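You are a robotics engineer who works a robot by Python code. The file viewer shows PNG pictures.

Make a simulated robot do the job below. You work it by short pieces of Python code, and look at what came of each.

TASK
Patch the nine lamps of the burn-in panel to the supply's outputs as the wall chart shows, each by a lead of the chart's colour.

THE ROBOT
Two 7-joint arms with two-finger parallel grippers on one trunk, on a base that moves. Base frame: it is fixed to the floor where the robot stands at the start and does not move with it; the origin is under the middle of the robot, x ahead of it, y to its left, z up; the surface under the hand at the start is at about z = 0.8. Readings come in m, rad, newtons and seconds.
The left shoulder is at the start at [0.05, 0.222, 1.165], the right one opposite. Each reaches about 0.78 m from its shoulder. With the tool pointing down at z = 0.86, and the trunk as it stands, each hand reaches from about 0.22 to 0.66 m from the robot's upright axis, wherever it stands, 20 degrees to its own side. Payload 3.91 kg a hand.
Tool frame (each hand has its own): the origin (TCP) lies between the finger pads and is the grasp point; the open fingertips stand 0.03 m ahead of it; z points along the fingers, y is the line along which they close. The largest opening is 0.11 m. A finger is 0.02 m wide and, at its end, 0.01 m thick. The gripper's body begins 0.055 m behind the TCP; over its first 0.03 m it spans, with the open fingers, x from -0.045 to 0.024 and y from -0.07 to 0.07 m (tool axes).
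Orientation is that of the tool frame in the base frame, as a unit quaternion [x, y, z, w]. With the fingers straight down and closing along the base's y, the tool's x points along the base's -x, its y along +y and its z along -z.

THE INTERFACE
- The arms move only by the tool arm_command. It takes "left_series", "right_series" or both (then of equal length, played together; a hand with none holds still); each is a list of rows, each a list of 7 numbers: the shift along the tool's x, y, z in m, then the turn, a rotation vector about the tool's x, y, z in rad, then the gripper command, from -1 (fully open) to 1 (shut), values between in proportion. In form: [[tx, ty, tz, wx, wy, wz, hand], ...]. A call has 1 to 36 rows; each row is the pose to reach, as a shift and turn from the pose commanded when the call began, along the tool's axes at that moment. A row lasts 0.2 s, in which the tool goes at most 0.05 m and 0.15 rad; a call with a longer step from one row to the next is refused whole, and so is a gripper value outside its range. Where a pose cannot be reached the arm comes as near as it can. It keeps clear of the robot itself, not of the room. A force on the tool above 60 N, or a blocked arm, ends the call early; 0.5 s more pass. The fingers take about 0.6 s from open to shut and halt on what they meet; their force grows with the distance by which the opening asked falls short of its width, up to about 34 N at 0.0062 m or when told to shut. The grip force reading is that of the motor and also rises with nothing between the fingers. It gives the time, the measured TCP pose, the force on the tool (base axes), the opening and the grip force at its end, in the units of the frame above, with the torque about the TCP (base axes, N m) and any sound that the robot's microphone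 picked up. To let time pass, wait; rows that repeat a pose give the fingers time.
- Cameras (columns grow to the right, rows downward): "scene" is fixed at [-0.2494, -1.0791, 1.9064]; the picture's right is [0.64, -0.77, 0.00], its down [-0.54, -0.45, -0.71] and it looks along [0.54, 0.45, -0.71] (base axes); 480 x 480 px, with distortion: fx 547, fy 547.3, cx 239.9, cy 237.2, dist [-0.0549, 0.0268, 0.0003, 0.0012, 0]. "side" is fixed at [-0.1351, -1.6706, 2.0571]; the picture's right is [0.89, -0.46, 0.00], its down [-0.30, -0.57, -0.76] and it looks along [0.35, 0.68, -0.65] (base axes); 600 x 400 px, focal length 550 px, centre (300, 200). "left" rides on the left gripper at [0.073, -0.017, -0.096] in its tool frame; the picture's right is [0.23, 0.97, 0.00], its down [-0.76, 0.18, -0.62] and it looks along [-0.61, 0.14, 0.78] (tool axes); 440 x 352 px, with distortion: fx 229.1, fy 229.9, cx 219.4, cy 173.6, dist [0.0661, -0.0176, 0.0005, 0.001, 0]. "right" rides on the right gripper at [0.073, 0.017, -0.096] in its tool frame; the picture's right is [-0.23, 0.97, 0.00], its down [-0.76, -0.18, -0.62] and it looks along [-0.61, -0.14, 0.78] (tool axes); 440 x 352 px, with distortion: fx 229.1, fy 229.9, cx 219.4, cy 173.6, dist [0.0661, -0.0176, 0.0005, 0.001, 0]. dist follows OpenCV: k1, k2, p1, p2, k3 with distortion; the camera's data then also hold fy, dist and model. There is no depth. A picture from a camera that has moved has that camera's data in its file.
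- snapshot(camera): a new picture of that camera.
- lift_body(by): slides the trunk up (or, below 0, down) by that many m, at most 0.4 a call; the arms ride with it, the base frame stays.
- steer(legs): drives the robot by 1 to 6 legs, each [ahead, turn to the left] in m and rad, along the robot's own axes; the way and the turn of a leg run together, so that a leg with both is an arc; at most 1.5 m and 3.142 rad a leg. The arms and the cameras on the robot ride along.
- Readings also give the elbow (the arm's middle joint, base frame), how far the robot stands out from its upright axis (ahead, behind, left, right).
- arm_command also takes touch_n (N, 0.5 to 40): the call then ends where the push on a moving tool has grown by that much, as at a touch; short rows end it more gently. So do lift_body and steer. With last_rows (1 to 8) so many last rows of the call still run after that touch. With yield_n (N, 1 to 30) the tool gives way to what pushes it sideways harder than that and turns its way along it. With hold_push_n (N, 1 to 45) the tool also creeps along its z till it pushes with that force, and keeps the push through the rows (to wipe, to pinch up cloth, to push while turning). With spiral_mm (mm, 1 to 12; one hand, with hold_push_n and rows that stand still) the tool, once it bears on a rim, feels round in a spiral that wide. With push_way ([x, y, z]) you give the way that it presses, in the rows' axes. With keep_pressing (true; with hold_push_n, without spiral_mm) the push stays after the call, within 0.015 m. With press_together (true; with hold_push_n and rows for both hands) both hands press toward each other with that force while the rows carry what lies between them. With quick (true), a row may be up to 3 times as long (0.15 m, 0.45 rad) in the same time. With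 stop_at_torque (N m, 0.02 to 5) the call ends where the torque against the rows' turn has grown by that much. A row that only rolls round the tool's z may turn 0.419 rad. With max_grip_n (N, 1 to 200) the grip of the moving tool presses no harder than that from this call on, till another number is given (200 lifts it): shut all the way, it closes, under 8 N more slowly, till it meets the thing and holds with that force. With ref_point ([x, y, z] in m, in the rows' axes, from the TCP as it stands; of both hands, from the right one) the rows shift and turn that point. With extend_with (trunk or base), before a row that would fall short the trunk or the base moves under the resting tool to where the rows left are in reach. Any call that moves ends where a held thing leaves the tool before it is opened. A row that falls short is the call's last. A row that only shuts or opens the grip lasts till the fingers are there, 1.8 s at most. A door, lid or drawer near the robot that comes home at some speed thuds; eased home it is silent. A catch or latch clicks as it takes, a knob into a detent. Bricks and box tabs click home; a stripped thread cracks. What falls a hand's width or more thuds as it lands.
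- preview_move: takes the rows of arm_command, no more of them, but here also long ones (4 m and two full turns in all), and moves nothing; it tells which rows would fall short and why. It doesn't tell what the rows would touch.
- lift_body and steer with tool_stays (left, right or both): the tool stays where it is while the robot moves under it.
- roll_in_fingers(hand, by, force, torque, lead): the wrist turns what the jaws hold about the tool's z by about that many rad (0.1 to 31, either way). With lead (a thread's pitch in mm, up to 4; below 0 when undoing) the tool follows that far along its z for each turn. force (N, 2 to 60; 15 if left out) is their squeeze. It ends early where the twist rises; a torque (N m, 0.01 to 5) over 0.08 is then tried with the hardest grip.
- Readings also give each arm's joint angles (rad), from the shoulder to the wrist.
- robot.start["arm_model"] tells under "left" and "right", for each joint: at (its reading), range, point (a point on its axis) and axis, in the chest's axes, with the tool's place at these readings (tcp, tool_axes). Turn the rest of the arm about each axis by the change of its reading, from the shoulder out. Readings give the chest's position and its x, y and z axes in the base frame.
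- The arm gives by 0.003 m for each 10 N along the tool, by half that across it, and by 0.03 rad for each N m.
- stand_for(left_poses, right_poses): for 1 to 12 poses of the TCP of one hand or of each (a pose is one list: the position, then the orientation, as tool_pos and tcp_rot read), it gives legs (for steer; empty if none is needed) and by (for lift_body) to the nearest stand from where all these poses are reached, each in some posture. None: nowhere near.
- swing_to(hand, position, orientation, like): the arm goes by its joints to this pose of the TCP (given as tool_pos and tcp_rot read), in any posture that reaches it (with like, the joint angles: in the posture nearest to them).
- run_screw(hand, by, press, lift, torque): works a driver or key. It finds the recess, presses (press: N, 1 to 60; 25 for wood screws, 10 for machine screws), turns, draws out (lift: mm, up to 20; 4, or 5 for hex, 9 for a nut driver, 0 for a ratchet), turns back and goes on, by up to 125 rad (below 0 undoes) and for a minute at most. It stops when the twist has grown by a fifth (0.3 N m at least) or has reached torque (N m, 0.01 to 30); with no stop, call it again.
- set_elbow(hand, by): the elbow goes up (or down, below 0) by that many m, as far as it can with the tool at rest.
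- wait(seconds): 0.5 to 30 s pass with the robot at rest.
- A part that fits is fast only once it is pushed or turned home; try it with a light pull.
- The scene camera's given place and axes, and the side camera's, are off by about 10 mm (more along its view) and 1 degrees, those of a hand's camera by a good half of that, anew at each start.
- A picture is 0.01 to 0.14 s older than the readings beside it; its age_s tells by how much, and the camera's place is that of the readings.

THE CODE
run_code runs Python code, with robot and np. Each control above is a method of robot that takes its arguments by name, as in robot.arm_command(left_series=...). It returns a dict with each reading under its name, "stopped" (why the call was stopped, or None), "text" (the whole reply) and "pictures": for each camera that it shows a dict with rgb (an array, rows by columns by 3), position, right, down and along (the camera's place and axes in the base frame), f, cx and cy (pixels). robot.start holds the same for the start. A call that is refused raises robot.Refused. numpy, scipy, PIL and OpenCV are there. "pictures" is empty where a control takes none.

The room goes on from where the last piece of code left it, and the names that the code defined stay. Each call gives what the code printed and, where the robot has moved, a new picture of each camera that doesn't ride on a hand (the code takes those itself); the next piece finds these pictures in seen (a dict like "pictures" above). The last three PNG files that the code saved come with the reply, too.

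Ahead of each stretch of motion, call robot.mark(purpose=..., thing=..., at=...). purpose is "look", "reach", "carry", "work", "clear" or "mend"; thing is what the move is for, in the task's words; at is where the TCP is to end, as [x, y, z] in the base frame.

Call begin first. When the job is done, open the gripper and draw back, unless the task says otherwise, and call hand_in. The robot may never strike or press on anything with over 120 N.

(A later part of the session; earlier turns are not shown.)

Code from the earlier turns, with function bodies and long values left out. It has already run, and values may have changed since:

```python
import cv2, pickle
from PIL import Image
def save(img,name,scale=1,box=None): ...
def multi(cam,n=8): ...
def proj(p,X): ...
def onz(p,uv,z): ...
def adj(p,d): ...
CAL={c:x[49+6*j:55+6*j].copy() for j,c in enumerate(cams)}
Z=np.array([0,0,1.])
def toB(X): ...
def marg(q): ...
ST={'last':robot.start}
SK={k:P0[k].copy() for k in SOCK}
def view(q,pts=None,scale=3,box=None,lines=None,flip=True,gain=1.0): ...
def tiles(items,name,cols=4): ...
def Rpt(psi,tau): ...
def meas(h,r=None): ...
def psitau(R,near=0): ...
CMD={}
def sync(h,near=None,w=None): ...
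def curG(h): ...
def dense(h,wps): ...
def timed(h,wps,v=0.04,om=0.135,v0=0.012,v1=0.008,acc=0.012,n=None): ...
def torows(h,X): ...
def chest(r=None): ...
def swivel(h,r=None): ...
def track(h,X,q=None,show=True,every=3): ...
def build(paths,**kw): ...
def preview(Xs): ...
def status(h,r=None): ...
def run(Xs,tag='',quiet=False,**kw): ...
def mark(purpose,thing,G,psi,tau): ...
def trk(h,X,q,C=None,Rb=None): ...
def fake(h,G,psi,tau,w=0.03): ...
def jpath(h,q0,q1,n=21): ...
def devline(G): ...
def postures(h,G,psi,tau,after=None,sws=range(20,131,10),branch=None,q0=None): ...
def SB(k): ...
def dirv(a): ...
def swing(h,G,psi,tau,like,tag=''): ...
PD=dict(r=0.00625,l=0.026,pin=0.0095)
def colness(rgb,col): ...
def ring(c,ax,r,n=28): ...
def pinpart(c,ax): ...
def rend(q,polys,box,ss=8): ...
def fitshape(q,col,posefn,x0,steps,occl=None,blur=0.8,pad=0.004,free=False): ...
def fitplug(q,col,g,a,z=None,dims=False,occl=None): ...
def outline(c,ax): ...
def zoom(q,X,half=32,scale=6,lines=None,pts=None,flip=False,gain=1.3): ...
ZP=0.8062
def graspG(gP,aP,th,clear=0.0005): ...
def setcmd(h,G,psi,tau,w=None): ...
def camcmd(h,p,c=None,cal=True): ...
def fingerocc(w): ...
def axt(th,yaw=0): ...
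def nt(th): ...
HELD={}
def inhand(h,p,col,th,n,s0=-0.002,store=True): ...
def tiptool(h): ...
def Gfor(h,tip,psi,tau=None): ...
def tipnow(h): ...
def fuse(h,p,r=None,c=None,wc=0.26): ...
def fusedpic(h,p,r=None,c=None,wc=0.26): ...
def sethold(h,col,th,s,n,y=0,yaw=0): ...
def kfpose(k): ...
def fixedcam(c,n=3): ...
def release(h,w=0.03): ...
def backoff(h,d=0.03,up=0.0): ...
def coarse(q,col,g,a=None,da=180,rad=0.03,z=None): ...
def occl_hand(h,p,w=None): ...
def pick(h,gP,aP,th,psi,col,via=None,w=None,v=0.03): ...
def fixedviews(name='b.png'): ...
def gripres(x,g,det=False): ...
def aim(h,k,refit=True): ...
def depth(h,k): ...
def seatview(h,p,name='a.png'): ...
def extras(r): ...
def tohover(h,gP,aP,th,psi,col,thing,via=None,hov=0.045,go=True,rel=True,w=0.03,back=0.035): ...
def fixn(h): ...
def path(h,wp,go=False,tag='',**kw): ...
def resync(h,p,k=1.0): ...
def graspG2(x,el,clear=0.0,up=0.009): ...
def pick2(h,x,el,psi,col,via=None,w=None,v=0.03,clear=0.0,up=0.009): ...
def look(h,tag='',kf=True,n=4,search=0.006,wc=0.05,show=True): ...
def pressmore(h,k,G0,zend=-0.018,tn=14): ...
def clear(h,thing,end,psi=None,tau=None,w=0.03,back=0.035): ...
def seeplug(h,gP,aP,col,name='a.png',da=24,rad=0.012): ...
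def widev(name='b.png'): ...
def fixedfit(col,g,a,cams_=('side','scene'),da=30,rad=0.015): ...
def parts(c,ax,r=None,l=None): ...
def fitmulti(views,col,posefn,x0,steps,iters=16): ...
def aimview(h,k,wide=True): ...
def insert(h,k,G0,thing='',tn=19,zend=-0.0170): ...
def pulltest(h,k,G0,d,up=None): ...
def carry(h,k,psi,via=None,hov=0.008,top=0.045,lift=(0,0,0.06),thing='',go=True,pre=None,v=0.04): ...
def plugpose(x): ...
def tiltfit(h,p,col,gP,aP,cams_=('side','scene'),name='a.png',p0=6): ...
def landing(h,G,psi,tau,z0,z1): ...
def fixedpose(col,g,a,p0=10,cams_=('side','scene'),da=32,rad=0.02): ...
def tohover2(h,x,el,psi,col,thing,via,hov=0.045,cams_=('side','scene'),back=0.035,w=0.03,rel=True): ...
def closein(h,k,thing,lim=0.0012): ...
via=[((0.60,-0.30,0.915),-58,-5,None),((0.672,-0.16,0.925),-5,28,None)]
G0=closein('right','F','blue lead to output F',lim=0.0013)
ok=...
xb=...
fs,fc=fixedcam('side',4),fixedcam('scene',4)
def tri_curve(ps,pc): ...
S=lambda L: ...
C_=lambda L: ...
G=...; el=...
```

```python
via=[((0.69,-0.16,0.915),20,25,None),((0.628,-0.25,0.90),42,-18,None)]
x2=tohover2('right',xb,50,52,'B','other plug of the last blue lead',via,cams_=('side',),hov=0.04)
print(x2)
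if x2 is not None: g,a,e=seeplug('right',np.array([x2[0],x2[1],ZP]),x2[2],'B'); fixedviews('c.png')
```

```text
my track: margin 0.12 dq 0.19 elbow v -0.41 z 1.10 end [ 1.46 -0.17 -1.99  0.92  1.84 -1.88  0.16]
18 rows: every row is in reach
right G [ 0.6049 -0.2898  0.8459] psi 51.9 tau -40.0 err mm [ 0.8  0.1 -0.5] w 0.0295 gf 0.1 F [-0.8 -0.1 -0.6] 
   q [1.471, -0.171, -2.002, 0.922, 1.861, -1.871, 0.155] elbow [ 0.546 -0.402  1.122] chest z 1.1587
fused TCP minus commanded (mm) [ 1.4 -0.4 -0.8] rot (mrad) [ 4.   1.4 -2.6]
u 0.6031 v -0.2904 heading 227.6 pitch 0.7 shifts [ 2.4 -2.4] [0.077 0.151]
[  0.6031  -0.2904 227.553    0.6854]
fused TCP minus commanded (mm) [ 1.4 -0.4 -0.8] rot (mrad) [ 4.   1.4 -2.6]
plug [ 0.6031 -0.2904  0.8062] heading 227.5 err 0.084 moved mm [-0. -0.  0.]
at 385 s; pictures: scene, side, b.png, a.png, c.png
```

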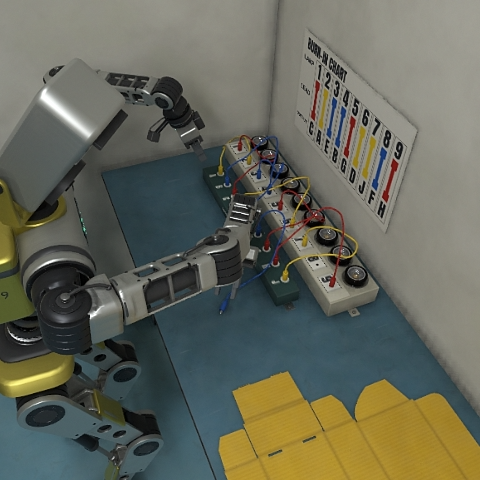

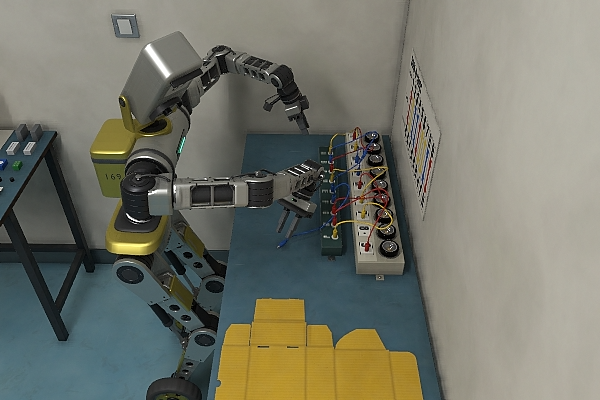

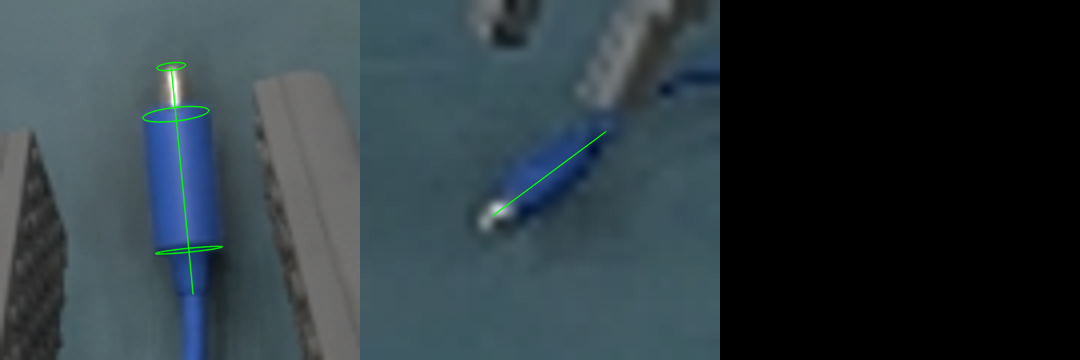

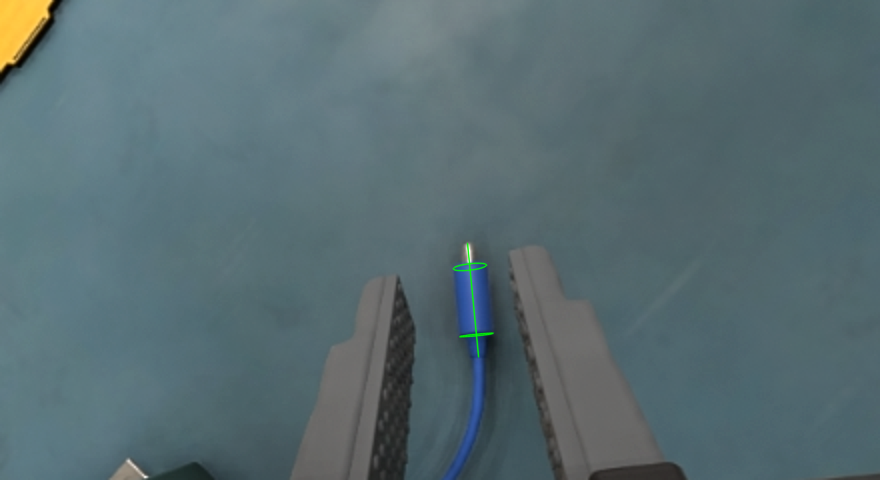

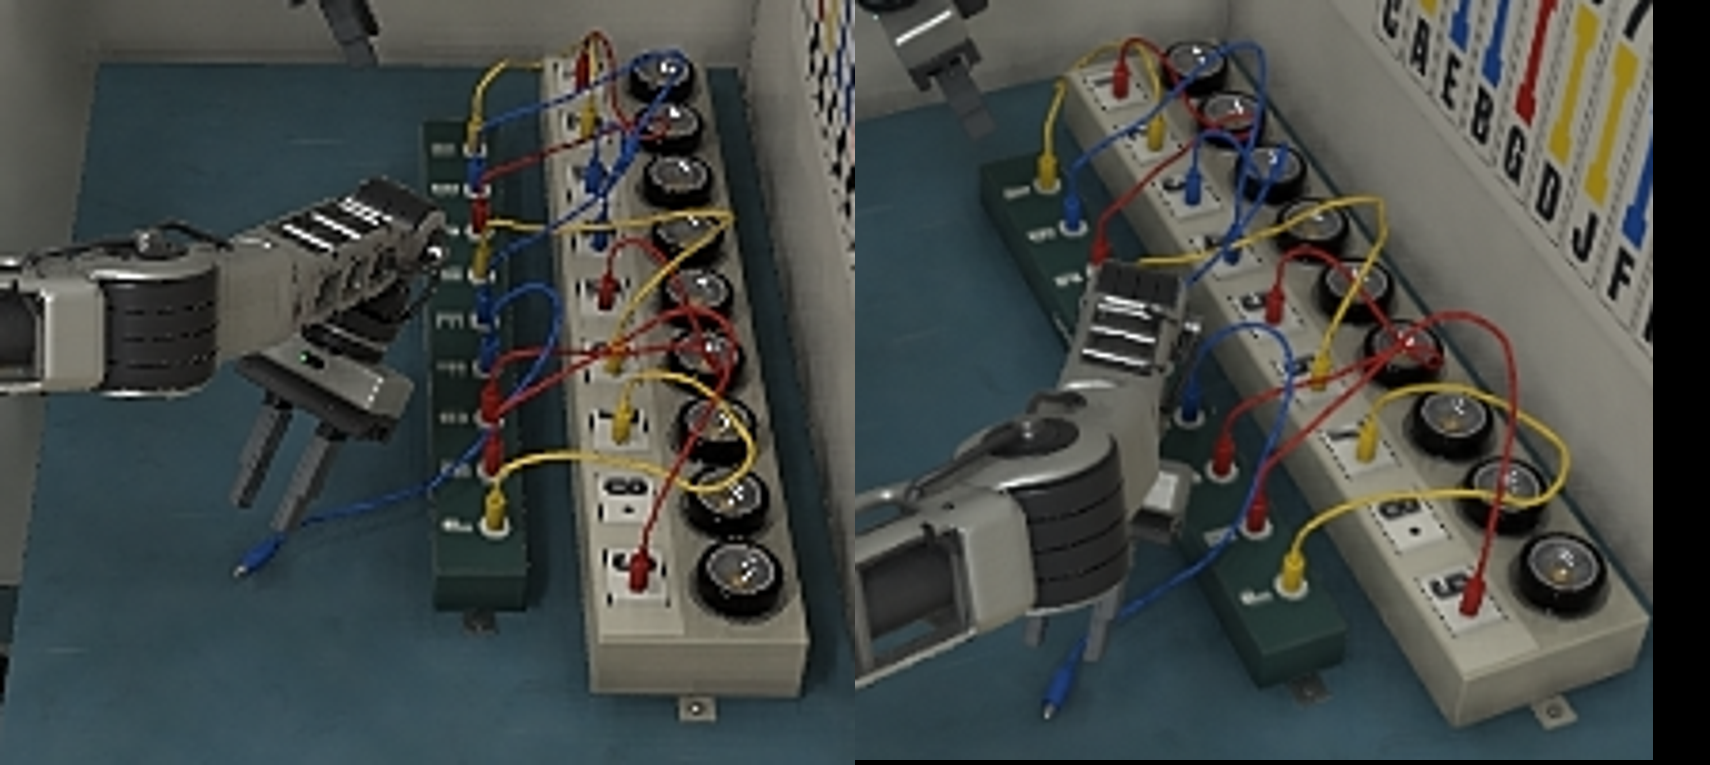

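```python
xr=np.array([g[0],g[1],a,0.])
im=pick2('right',xr,49.5,a-180,'B',w=0.026,clear=0.0004)
if im is not None: save(im,'a.png') if not isinstance(im,Image.Image) else im.save('a.png')
```

```text
7 rows: every row is in reach
right G [ 0.603  -0.2911  0.8063] psi 47.5 tau -40.5 err mm [ 0.8  0.3 -0.6] w 0.0113 gf 33.9 F [0.5 0.3 0.1] 
   q [1.368, -0.201, -2.023, 0.782, 1.829, -1.841, 0.145] elbow [ 0.541 -0.397  1.09 ] chest z 1.1587
fused TCP minus commanded (mm) [ 1.4 -0.9 -0.9] rot (mrad) [ 2.1 -0.2 -1.4]
in hand: s -0.2 y -0.2 mm yaw 0.4  err 0.190  n -0.3
Fz 0.4  theta 49.5  n -0.3  s expected -1.1
at 387 s; pictures: scene, side, a.png
```

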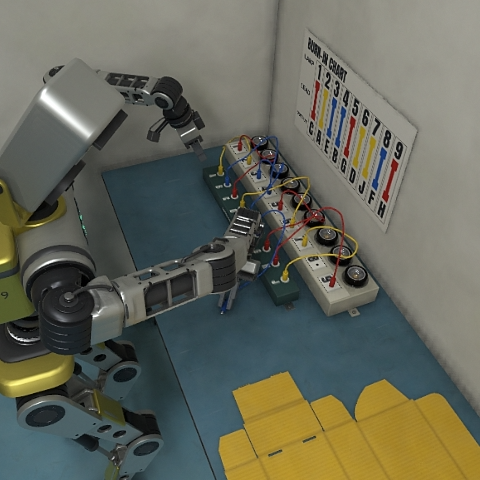

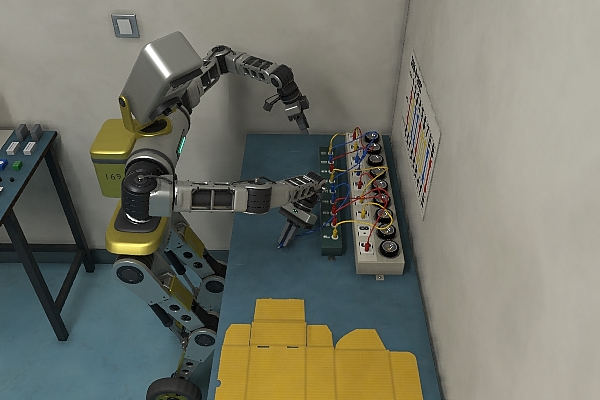

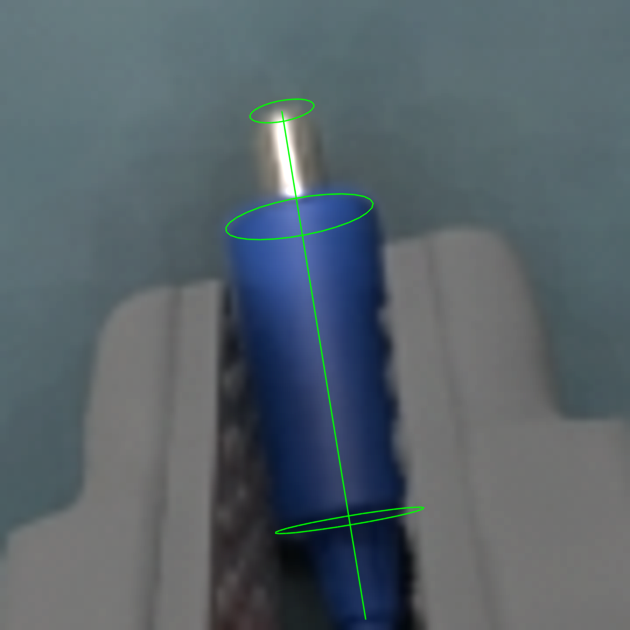

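```python
h='right'; th=HELD[h]['th']; g0=curG(h); PS8=8
Gh=Gfor(h,SB('8')+[0,0,0.0065],PS8); print(Gh)
wp=[(g0+[0.008,0.008,0.06],None,CMD[h]['tau']+6,None),((0.672,-0.26,0.99),33,2,None),((0.765,-0.305,1.0),14,36,None),((0.822,-0.327,0.94),PS8,th,None),(Gh+[-0.012,-0.041,0.018],PS8,th,None)]
X=timed(h,wp,v1=0.005)
qs,Es=trk(h,X,np.array(ST['last'][h+'_joint angles'])); print(marg(qs).min(),np.abs(np.diff(qs,axis=0)).max(),qs[-1].round(2))
r=preview({h:X})
if 'every row' in r['text']:
    mark('carry','blue lead to lamp 8',Gfor(h,SB('8')-[0,0,0.009],PS8),PS8,th); run({h:X},'carry 8')
    pr=look(h,kf=False); save(view(adj(pr,CAL[h]),None,2.6,(0,0,440,260),flip=True,gain=1.2),'a.png'); fixedviews('b.png')
```

```text
[ 0.8616 -0.2852  0.8831]
0.16872979706494173 0.2310392933694425 [ 1.58  0.4  -1.98  1.49  0.66 -0.83  1.48]
18 rows: every row is in reach
right G [ 0.85   -0.3269  0.8988] psi 8.3 tau 49.9 err mm [ 0.4 -0.8 -2.5] w 0.0113 gf 34.3 F [-0.6 -0.1  0.4] 
   q [1.553, 0.415, -1.937, 1.492, 0.632, -0.841, 1.457] elbow [ 0.536 -0.58   1.148] chest z 1.1581
fused TCP minus commanded (mm) [-0.1 -0.8 -2.1] rot (mrad) [ 1.7 -5.8  4.1]
at 391 s; pictures: scene, side, a.png, b.png
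```

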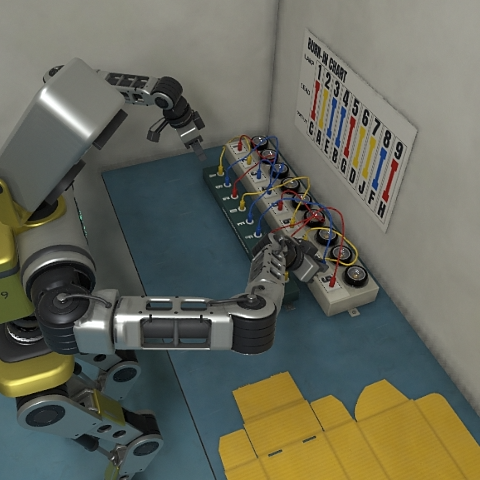

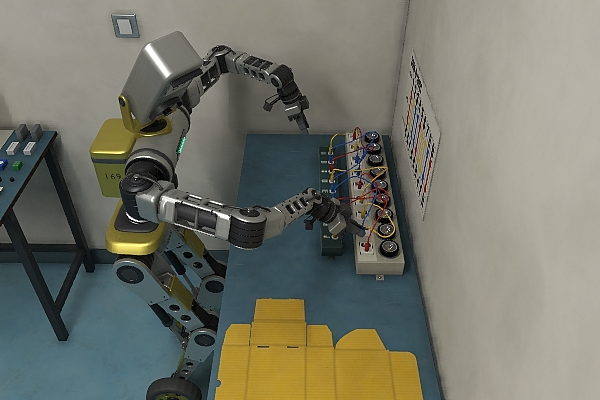

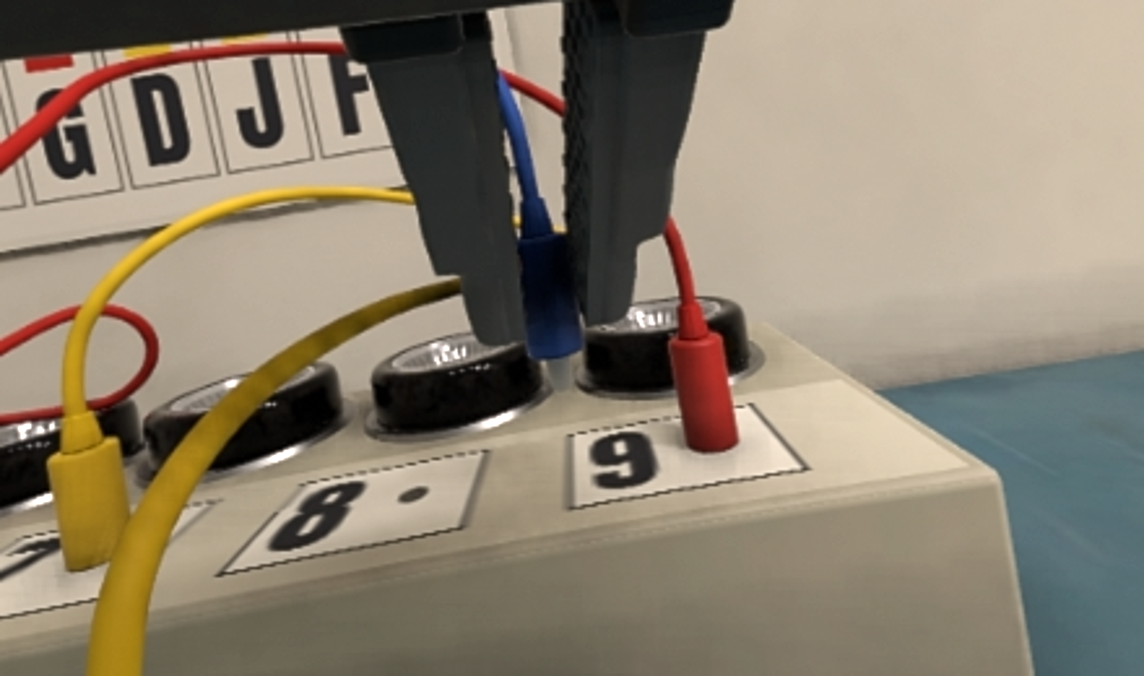

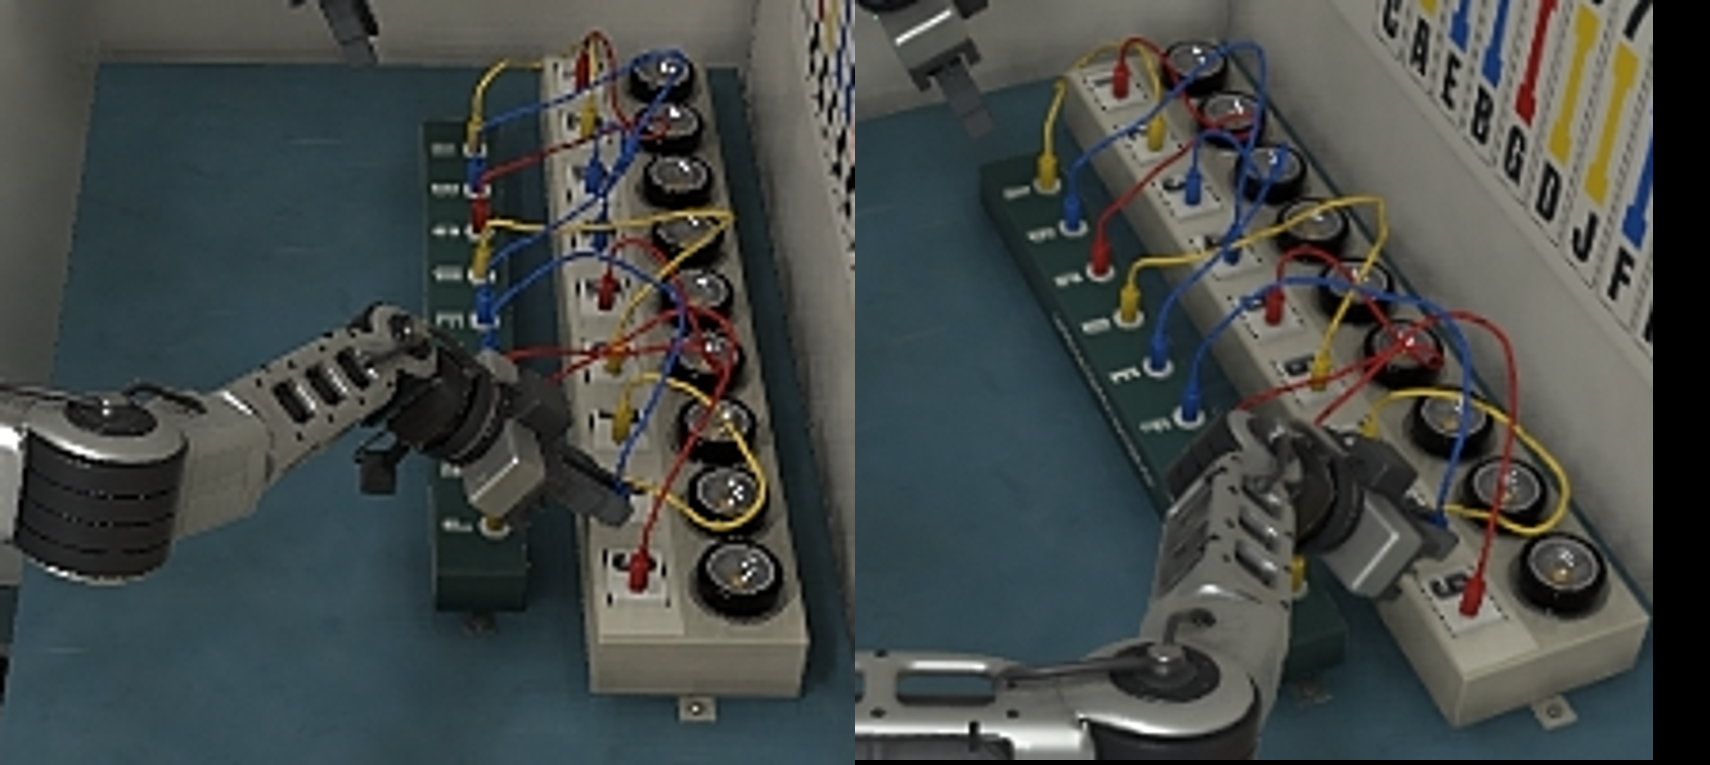

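```python
qr=adj(pr,CAL['right']); fs=fixedcam('side',4); fc=fixedcam('scene',4)
b=view(fs,None,11,(325,195,400,260),flip=False,gain=1.2); c=view(fc,None,10,(275,215,365,290),flip=False,gain=1.2)
tiles([b,c],'b.png',2)
```

```text
at 391 s; pictures: b.png
```

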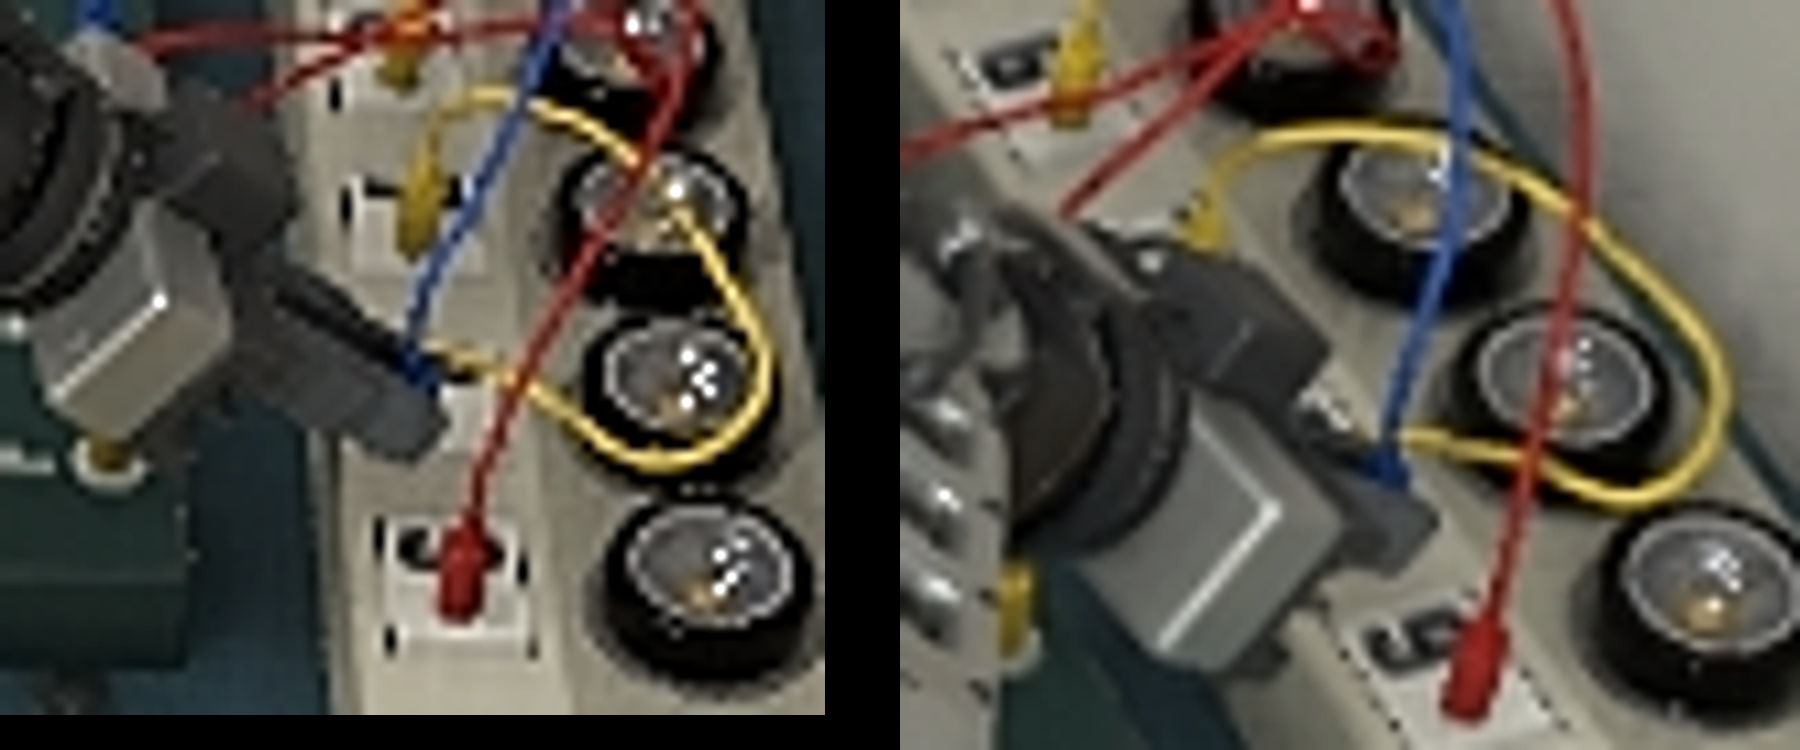

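```python
Hp=lambda L:[((1144-1-x+0.5)/2.6-0.5,(676-1-y+0.5)/2.6-0.5) for x,y in L]
ph=Hp([(140,560),(200,455),(250,400),(300,358),(350,324),(400,302),(455,288)])
ps=np.array([((x+0.5)/11+325-0.5,(y+0.5)/11+195-0.5) for x,y in [(150,330),(300,330),(435,352),(490,370),(540,402),(600,445),(650,463),(700,455),(745,420),(765,370)]])
t=np.linspace(0,len(ps)-1,400); psd=np.stack([np.interp(t,np.arange(len(ps)),ps[:,i]) for i in (0,1)],1)
cam=qr['position']
for uv in ph:
    P0=onz(qr,uv,0.5)[0]; d=P0-cam; d/=np.linalg.norm(d)
    if toB(d)[0]<0: d=-d
    P=cam+np.arange(0.03,0.26,0.0005)[:,None]*d; w=proj(fs,P); D=np.linalg.norm(w[:,None]-psd[None],axis=2); i=np.unravel_index(D.argmin(),D.shape)[0]
    print(toB(P[i]).round(3),'%.2f'%D.min())
# left finger's outer edges now
c=CMD['right']; R=Rpt(c['psi'],c['tau']); G=curG('right')
for zz in (0,-0.02,-0.04,-0.06):
    print('finger', (G+R@[0.01,0.016,zz]).round(3),(G+R@[-0.01,0.016,zz]).round(3))
```

```text
[ 0.779 -0.287  0.891] 0.26
[ 0.777 -0.295  0.901] 0.72
[ 0.777 -0.301  0.905] 0.50
[ 0.777 -0.307  0.908] 0.02
[ 0.789 -0.307  0.909] 0.03
[ 0.818 -0.304  0.907] 0.05
[ 0.847 -0.308  0.905] 0.05
finger [ 0.841 -0.311  0.894] [ 0.854 -0.309  0.909]
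finger [ 0.826 -0.313  0.907] [ 0.839 -0.312  0.922]
finger [ 0.811 -0.316  0.92 ] [ 0.824 -0.314  0.935]
finger [ 0.796 -0.318  0.933] [ 0.809 -0.316  0.948]
at 391 s; pictures: none, as the robot has not moved
```

```python
h='right'; Gt=Gh+[0.0003,-0.0006,0]
X=timed(h,[(Gt+[-0.001,-0.039,0.002],PS8,th,None),(Gt+[0,-0.02,0.0],PS8,th,None),(Gt,PS8,th,None)],v=0.014,v0=0.006,v1=0.003,acc=0.004)
r=preview({h:X})
if 'every row' in r['text']:
    run({h:X},'slide'); p=aimview(h,'8'); fixedviews('b.png')
```

```text
6 rows: every row is in reach
right G [ 0.8597 -0.2854  0.8813] psi 8.4 tau 49.7 err mm [-2.2  0.3 -1.9] w 0.0113 gf 34.0 F [-0.2 -0.2  0.1] 
   q [1.504, 0.271, -1.93, 1.34, 0.639, -0.836, 1.464] elbow [ 0.548 -0.534  1.132] chest z 1.1582
fused TCP minus commanded (mm) [-1.7 -0.5 -1.1] rot (mrad) [ 2.1 -4.5  4.3]
seen 8 tip-socket by pose [-1.3 -1.   5.5]
socket seen - model [-1.6 -0.6  0. ]
at 392 s; pictures: scene, side, a.png, b.png
```

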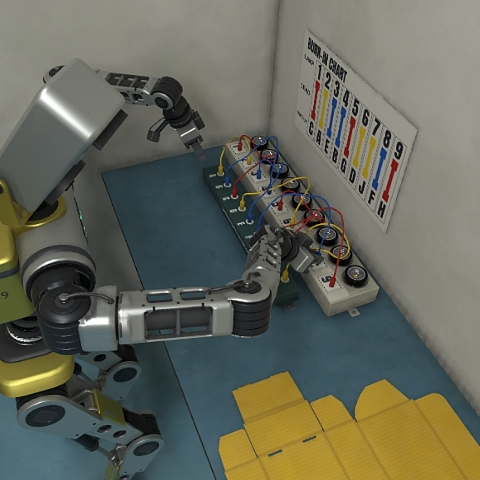

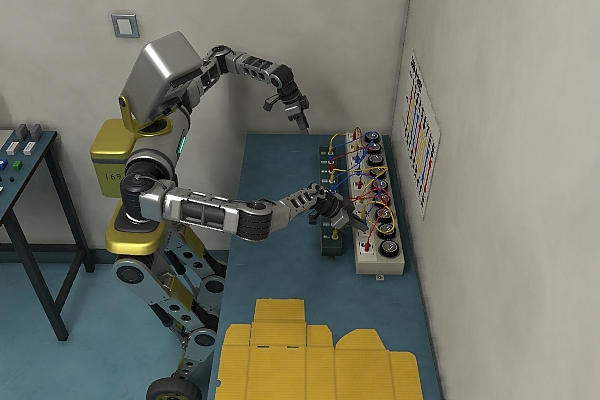

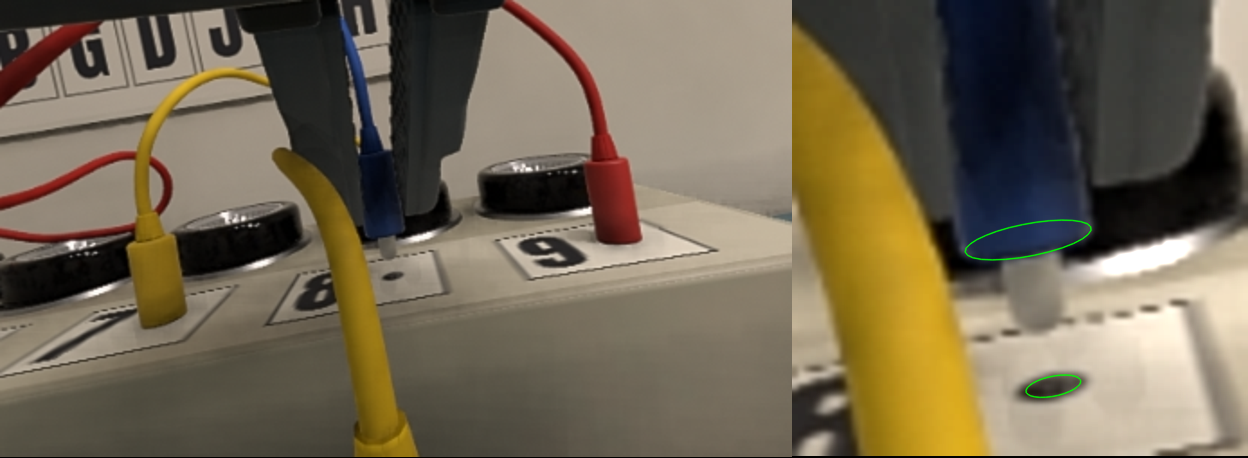

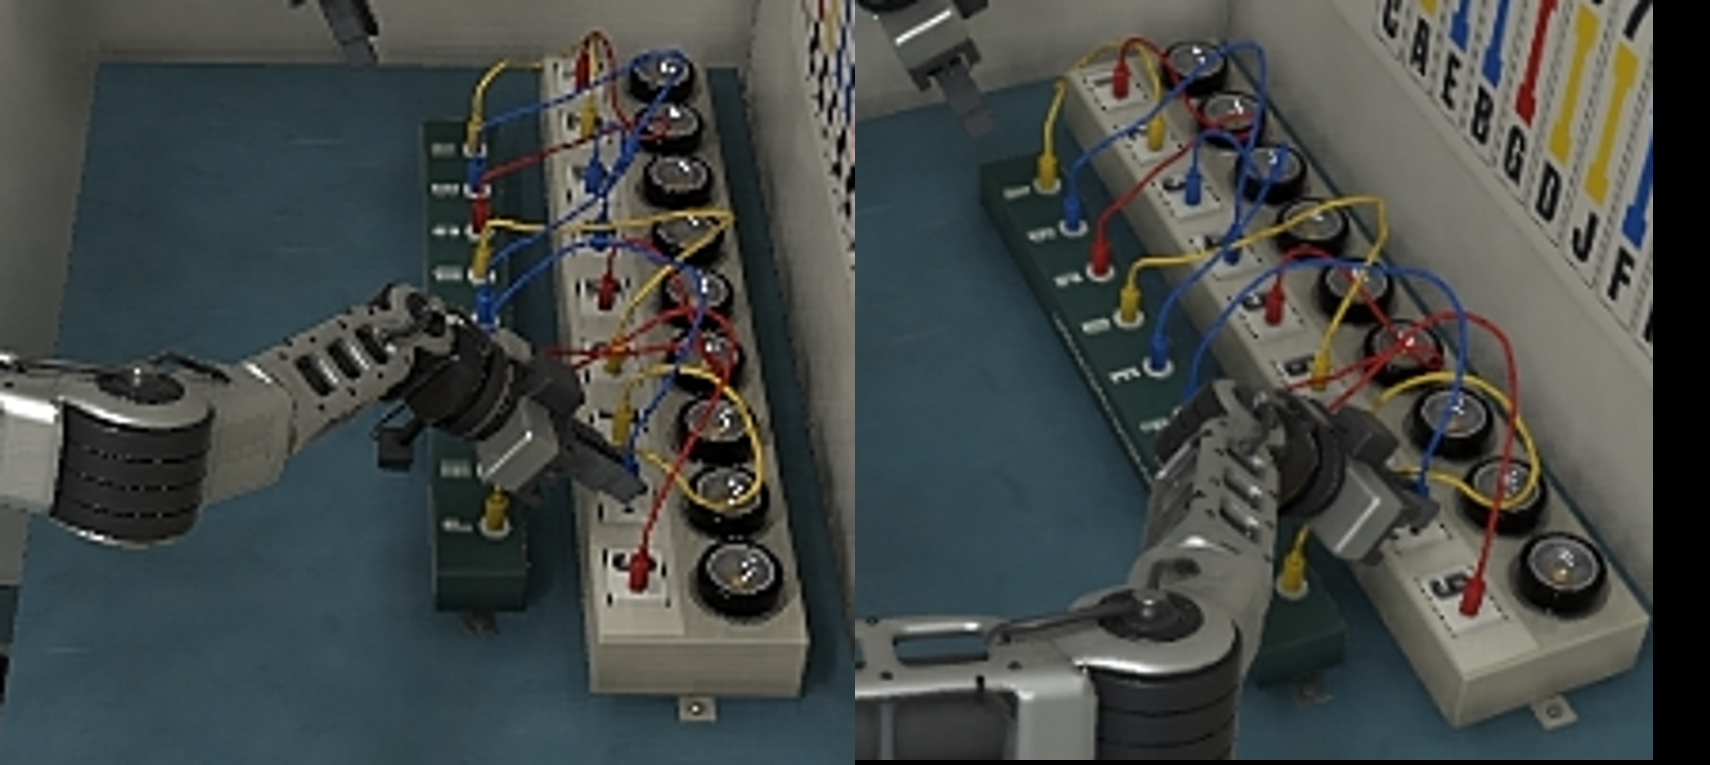

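```python
G0=aim('right','8'); d=G0-curG('right'); G0[:2]-=0.5*d[:2]
ok=insert('right','8',G0,'blue lead into lamp 8',tn=17); print(ok)
```

```text
frame offset [ 0.4  0.3  0.1 -0.3  0.3  0.1]
to socket mm [ 1.1  0.5 -5.9]
  >> heard : snap
depth 9.3 F [-3.4 -0.7 10.4] w 0.0113 tip-socket [ 0.9  0.  -9.3]
after pull: depth 9.6 F [-2.   1.1 -1.7] tip-socket [ 1.   0.1 -9.6]
HOLDS
True
at 397 s; pictures: scene, side, a.png
```

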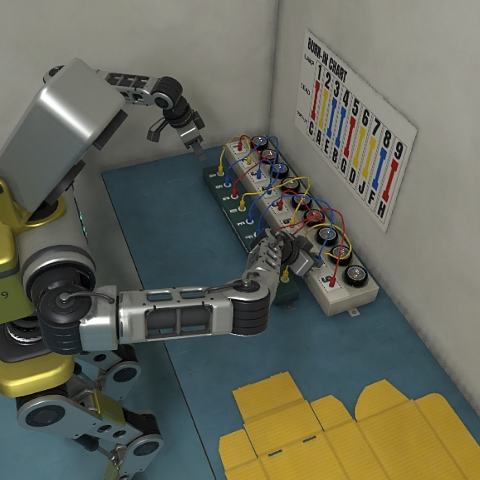

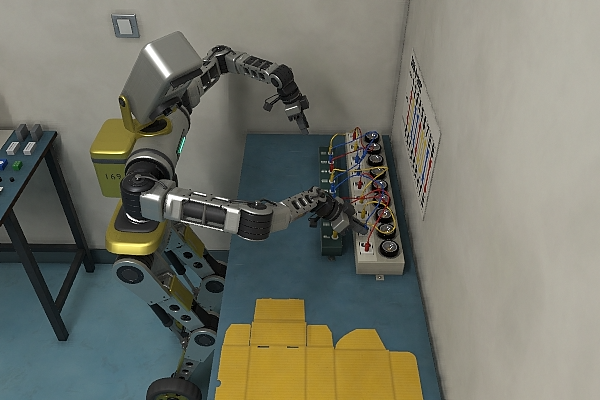

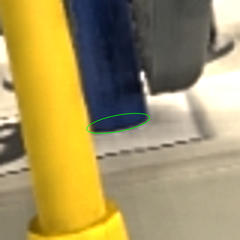

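```python
h='right'; end=np.array([0.645,-0.285,0.99]); c=CMD[h]; w0=c['w']; c['w']=0.03
X=timed(h,[(backoff(h,0.045),None,None,None),((0.765,-0.30,0.96),8,42,None),(end,8,26,None)],v1=0.02); c['w']=w0
qs,Es=trk(h,X,np.array(ST['last'][h+'_joint angles'])); print(marg(qs).min(),qs[-1].round(2))
X=np.r_[release(h,0.03),X]
r=preview({h:X})
if 'every row' in r['text']:
    mark('clear','blue lead in lamp 8',end,8,26); run({h:X},'clear')
    save(view(multi('right',5),None,2.8,(0,0,440,260),flip=True,gain=1.25),'a.png'); save(view(multi('left',5),None,2.8,(0,0,440,260),flip=True,gain=1.25),'c.png'); fixedviews('b.png')
```

```text
0.4734437639620217 [ 1.87  0.44 -1.77  2.04  1.32 -1.33  1.5 ]
10 rows: every row is in reach
right G [ 0.6469 -0.2867  0.989 ] psi 8.0 tau 26.2 err mm [ 1.8 -1.7 -1.1] w 0.0302 gf 0.1 F [-0.2  0.4 -0.3] 
   q [1.862, 0.452, -1.763, 2.042, 1.316, -1.34, 1.487] elbow [ 0.521 -0.584  1.228] chest z 1.1551
at 399 s; pictures: scene, side, a.png, c.png, b.png
```

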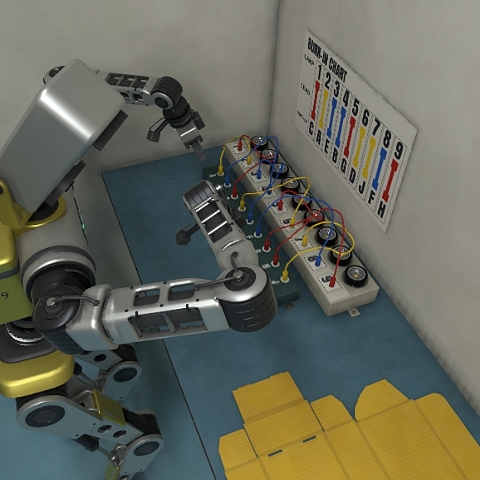

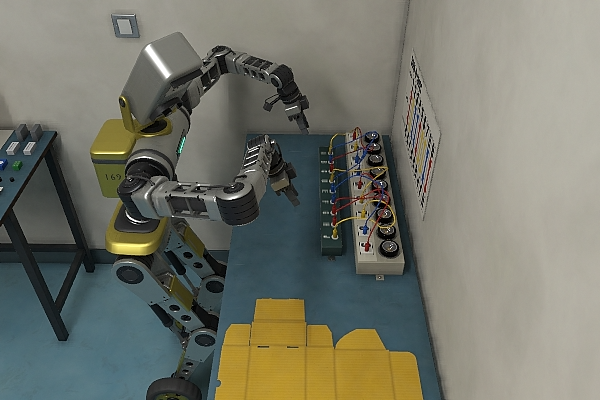

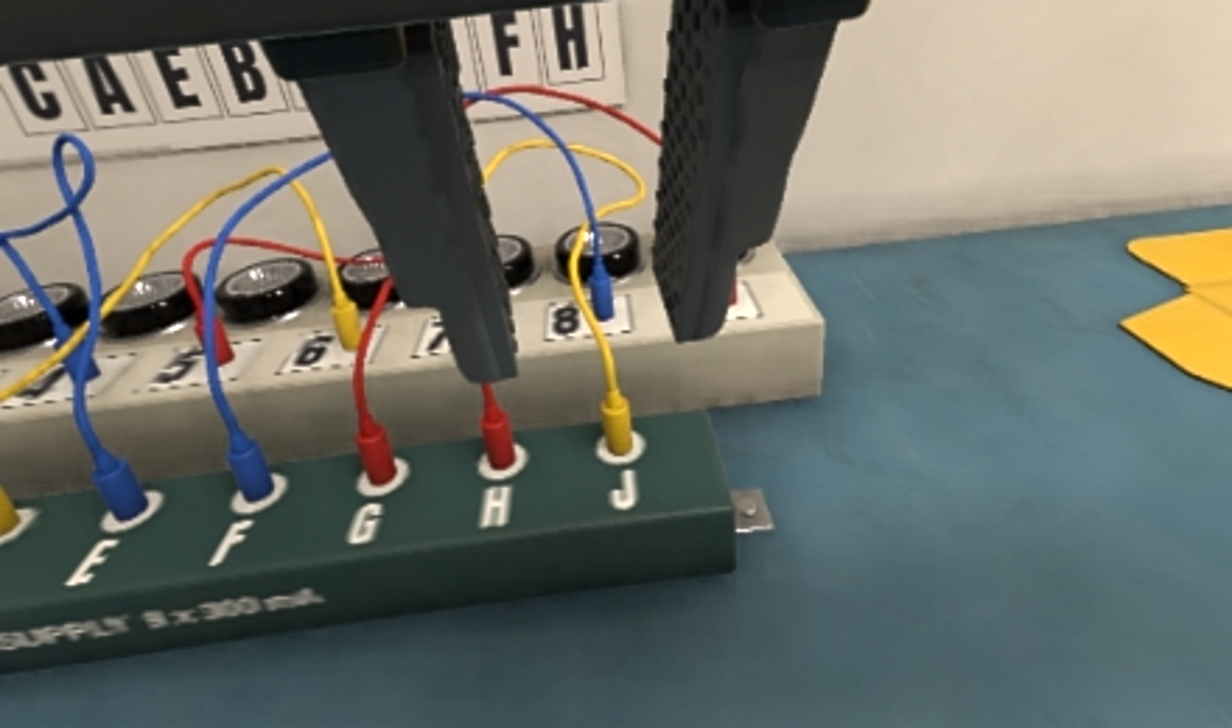

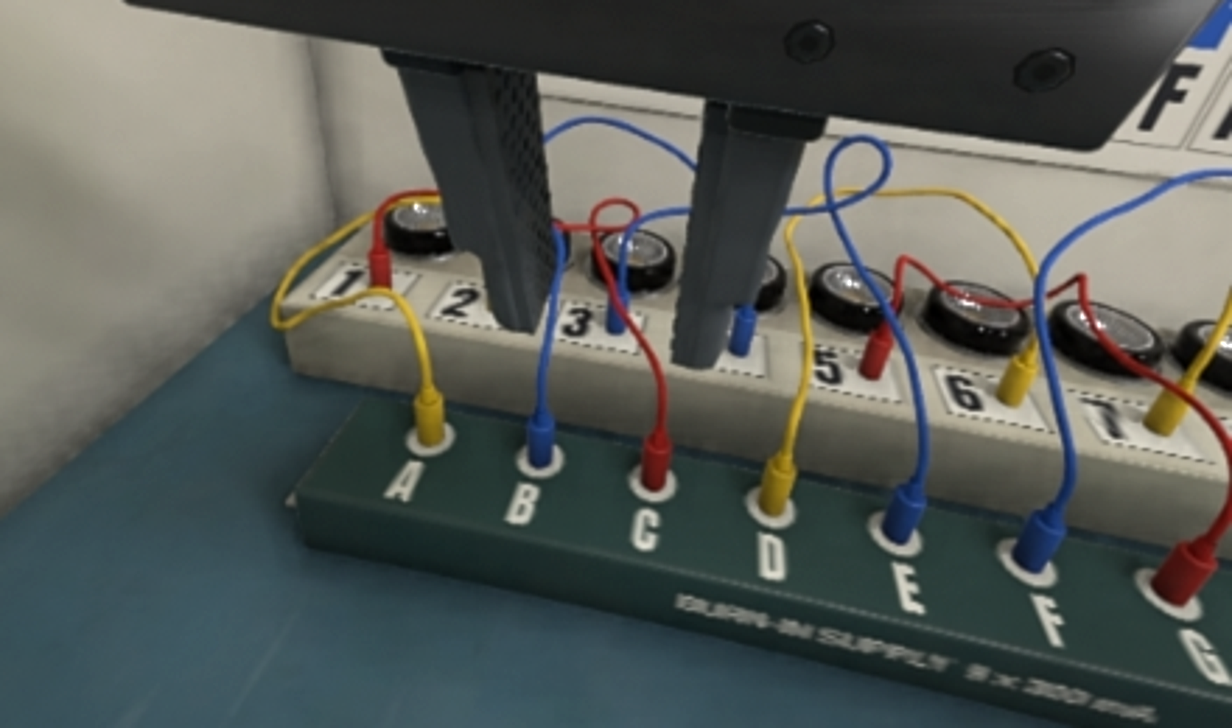

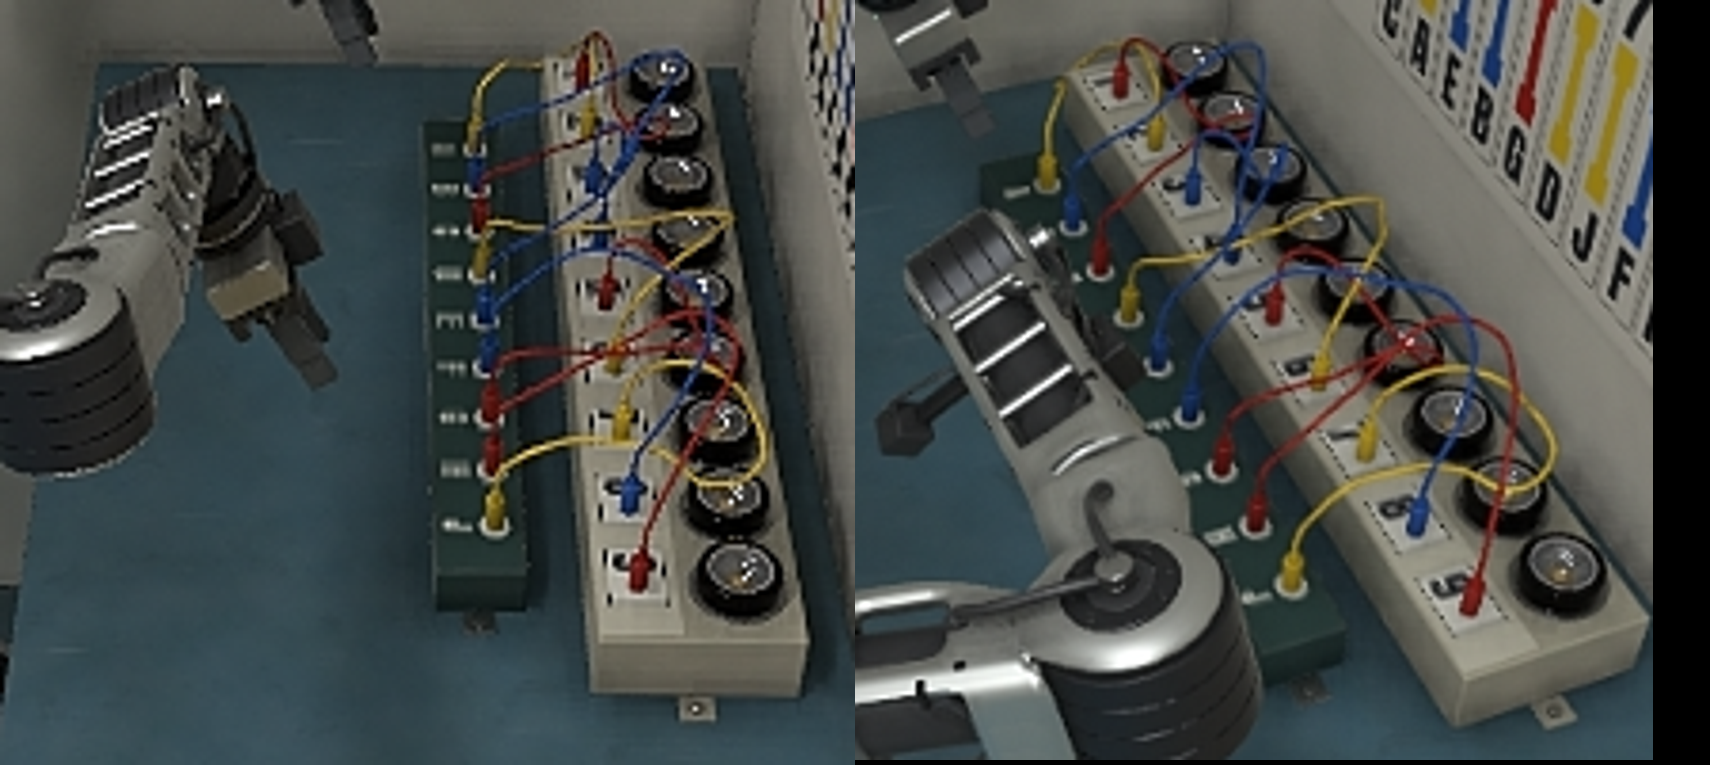

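```python
pl=look('left',kf=False,n=6,show=False); pr=look('right',kf=False,n=6,show=False)
ql,qr=adj(pl,CAL['left']),adj(pr,CAL['right']); fc=fixedcam('scene',6)
def tile(q,k,flip,half):
    c=SK[k]+Z*PD['l']/2
    im=zoom(q,c,half,int(round(100/half)),outline(c,-Z)[:2],flip=flip,gain=1.3); im=cv2.resize(np.ascontiguousarray(im),(170,170)); cv2.putText(im,k,(4,18),0,0.6,(255,255,255),2); return im
r1=[tile(ql if k in 'ABCDE' else qr,k,True,20) for k in 'ABCDEFGHJ']
r2=[tile(ql if k in '134567' else (qr if k=='8' else fc),k,k not in '29',14 if k not in '29' else 10) for k in '123456789']
Image.fromarray(np.vstack([np.hstack(r1),np.hstack(r2)])).save('a.png')
save(view(fc,None,5,(290,20,425,240),flip=False,gain=1.2),'b.png')
s0=robot.start['pictures']
tiles([np.hstack([s0['side']['rgb'],multi('side',2)['rgb']]),],'c.png',1)
```

```text
fused TCP minus commanded (mm) [0.3 1.2 1.2] rot (mrad) [ 4.6 -0.5  0.7]
fused TCP minus commanded (mm) [ 1.7 -2.8 -1.4] rot (mrad) [-0.5 -4.   0.9]
at 399 s; pictures: a.png, b.png, c.png
```

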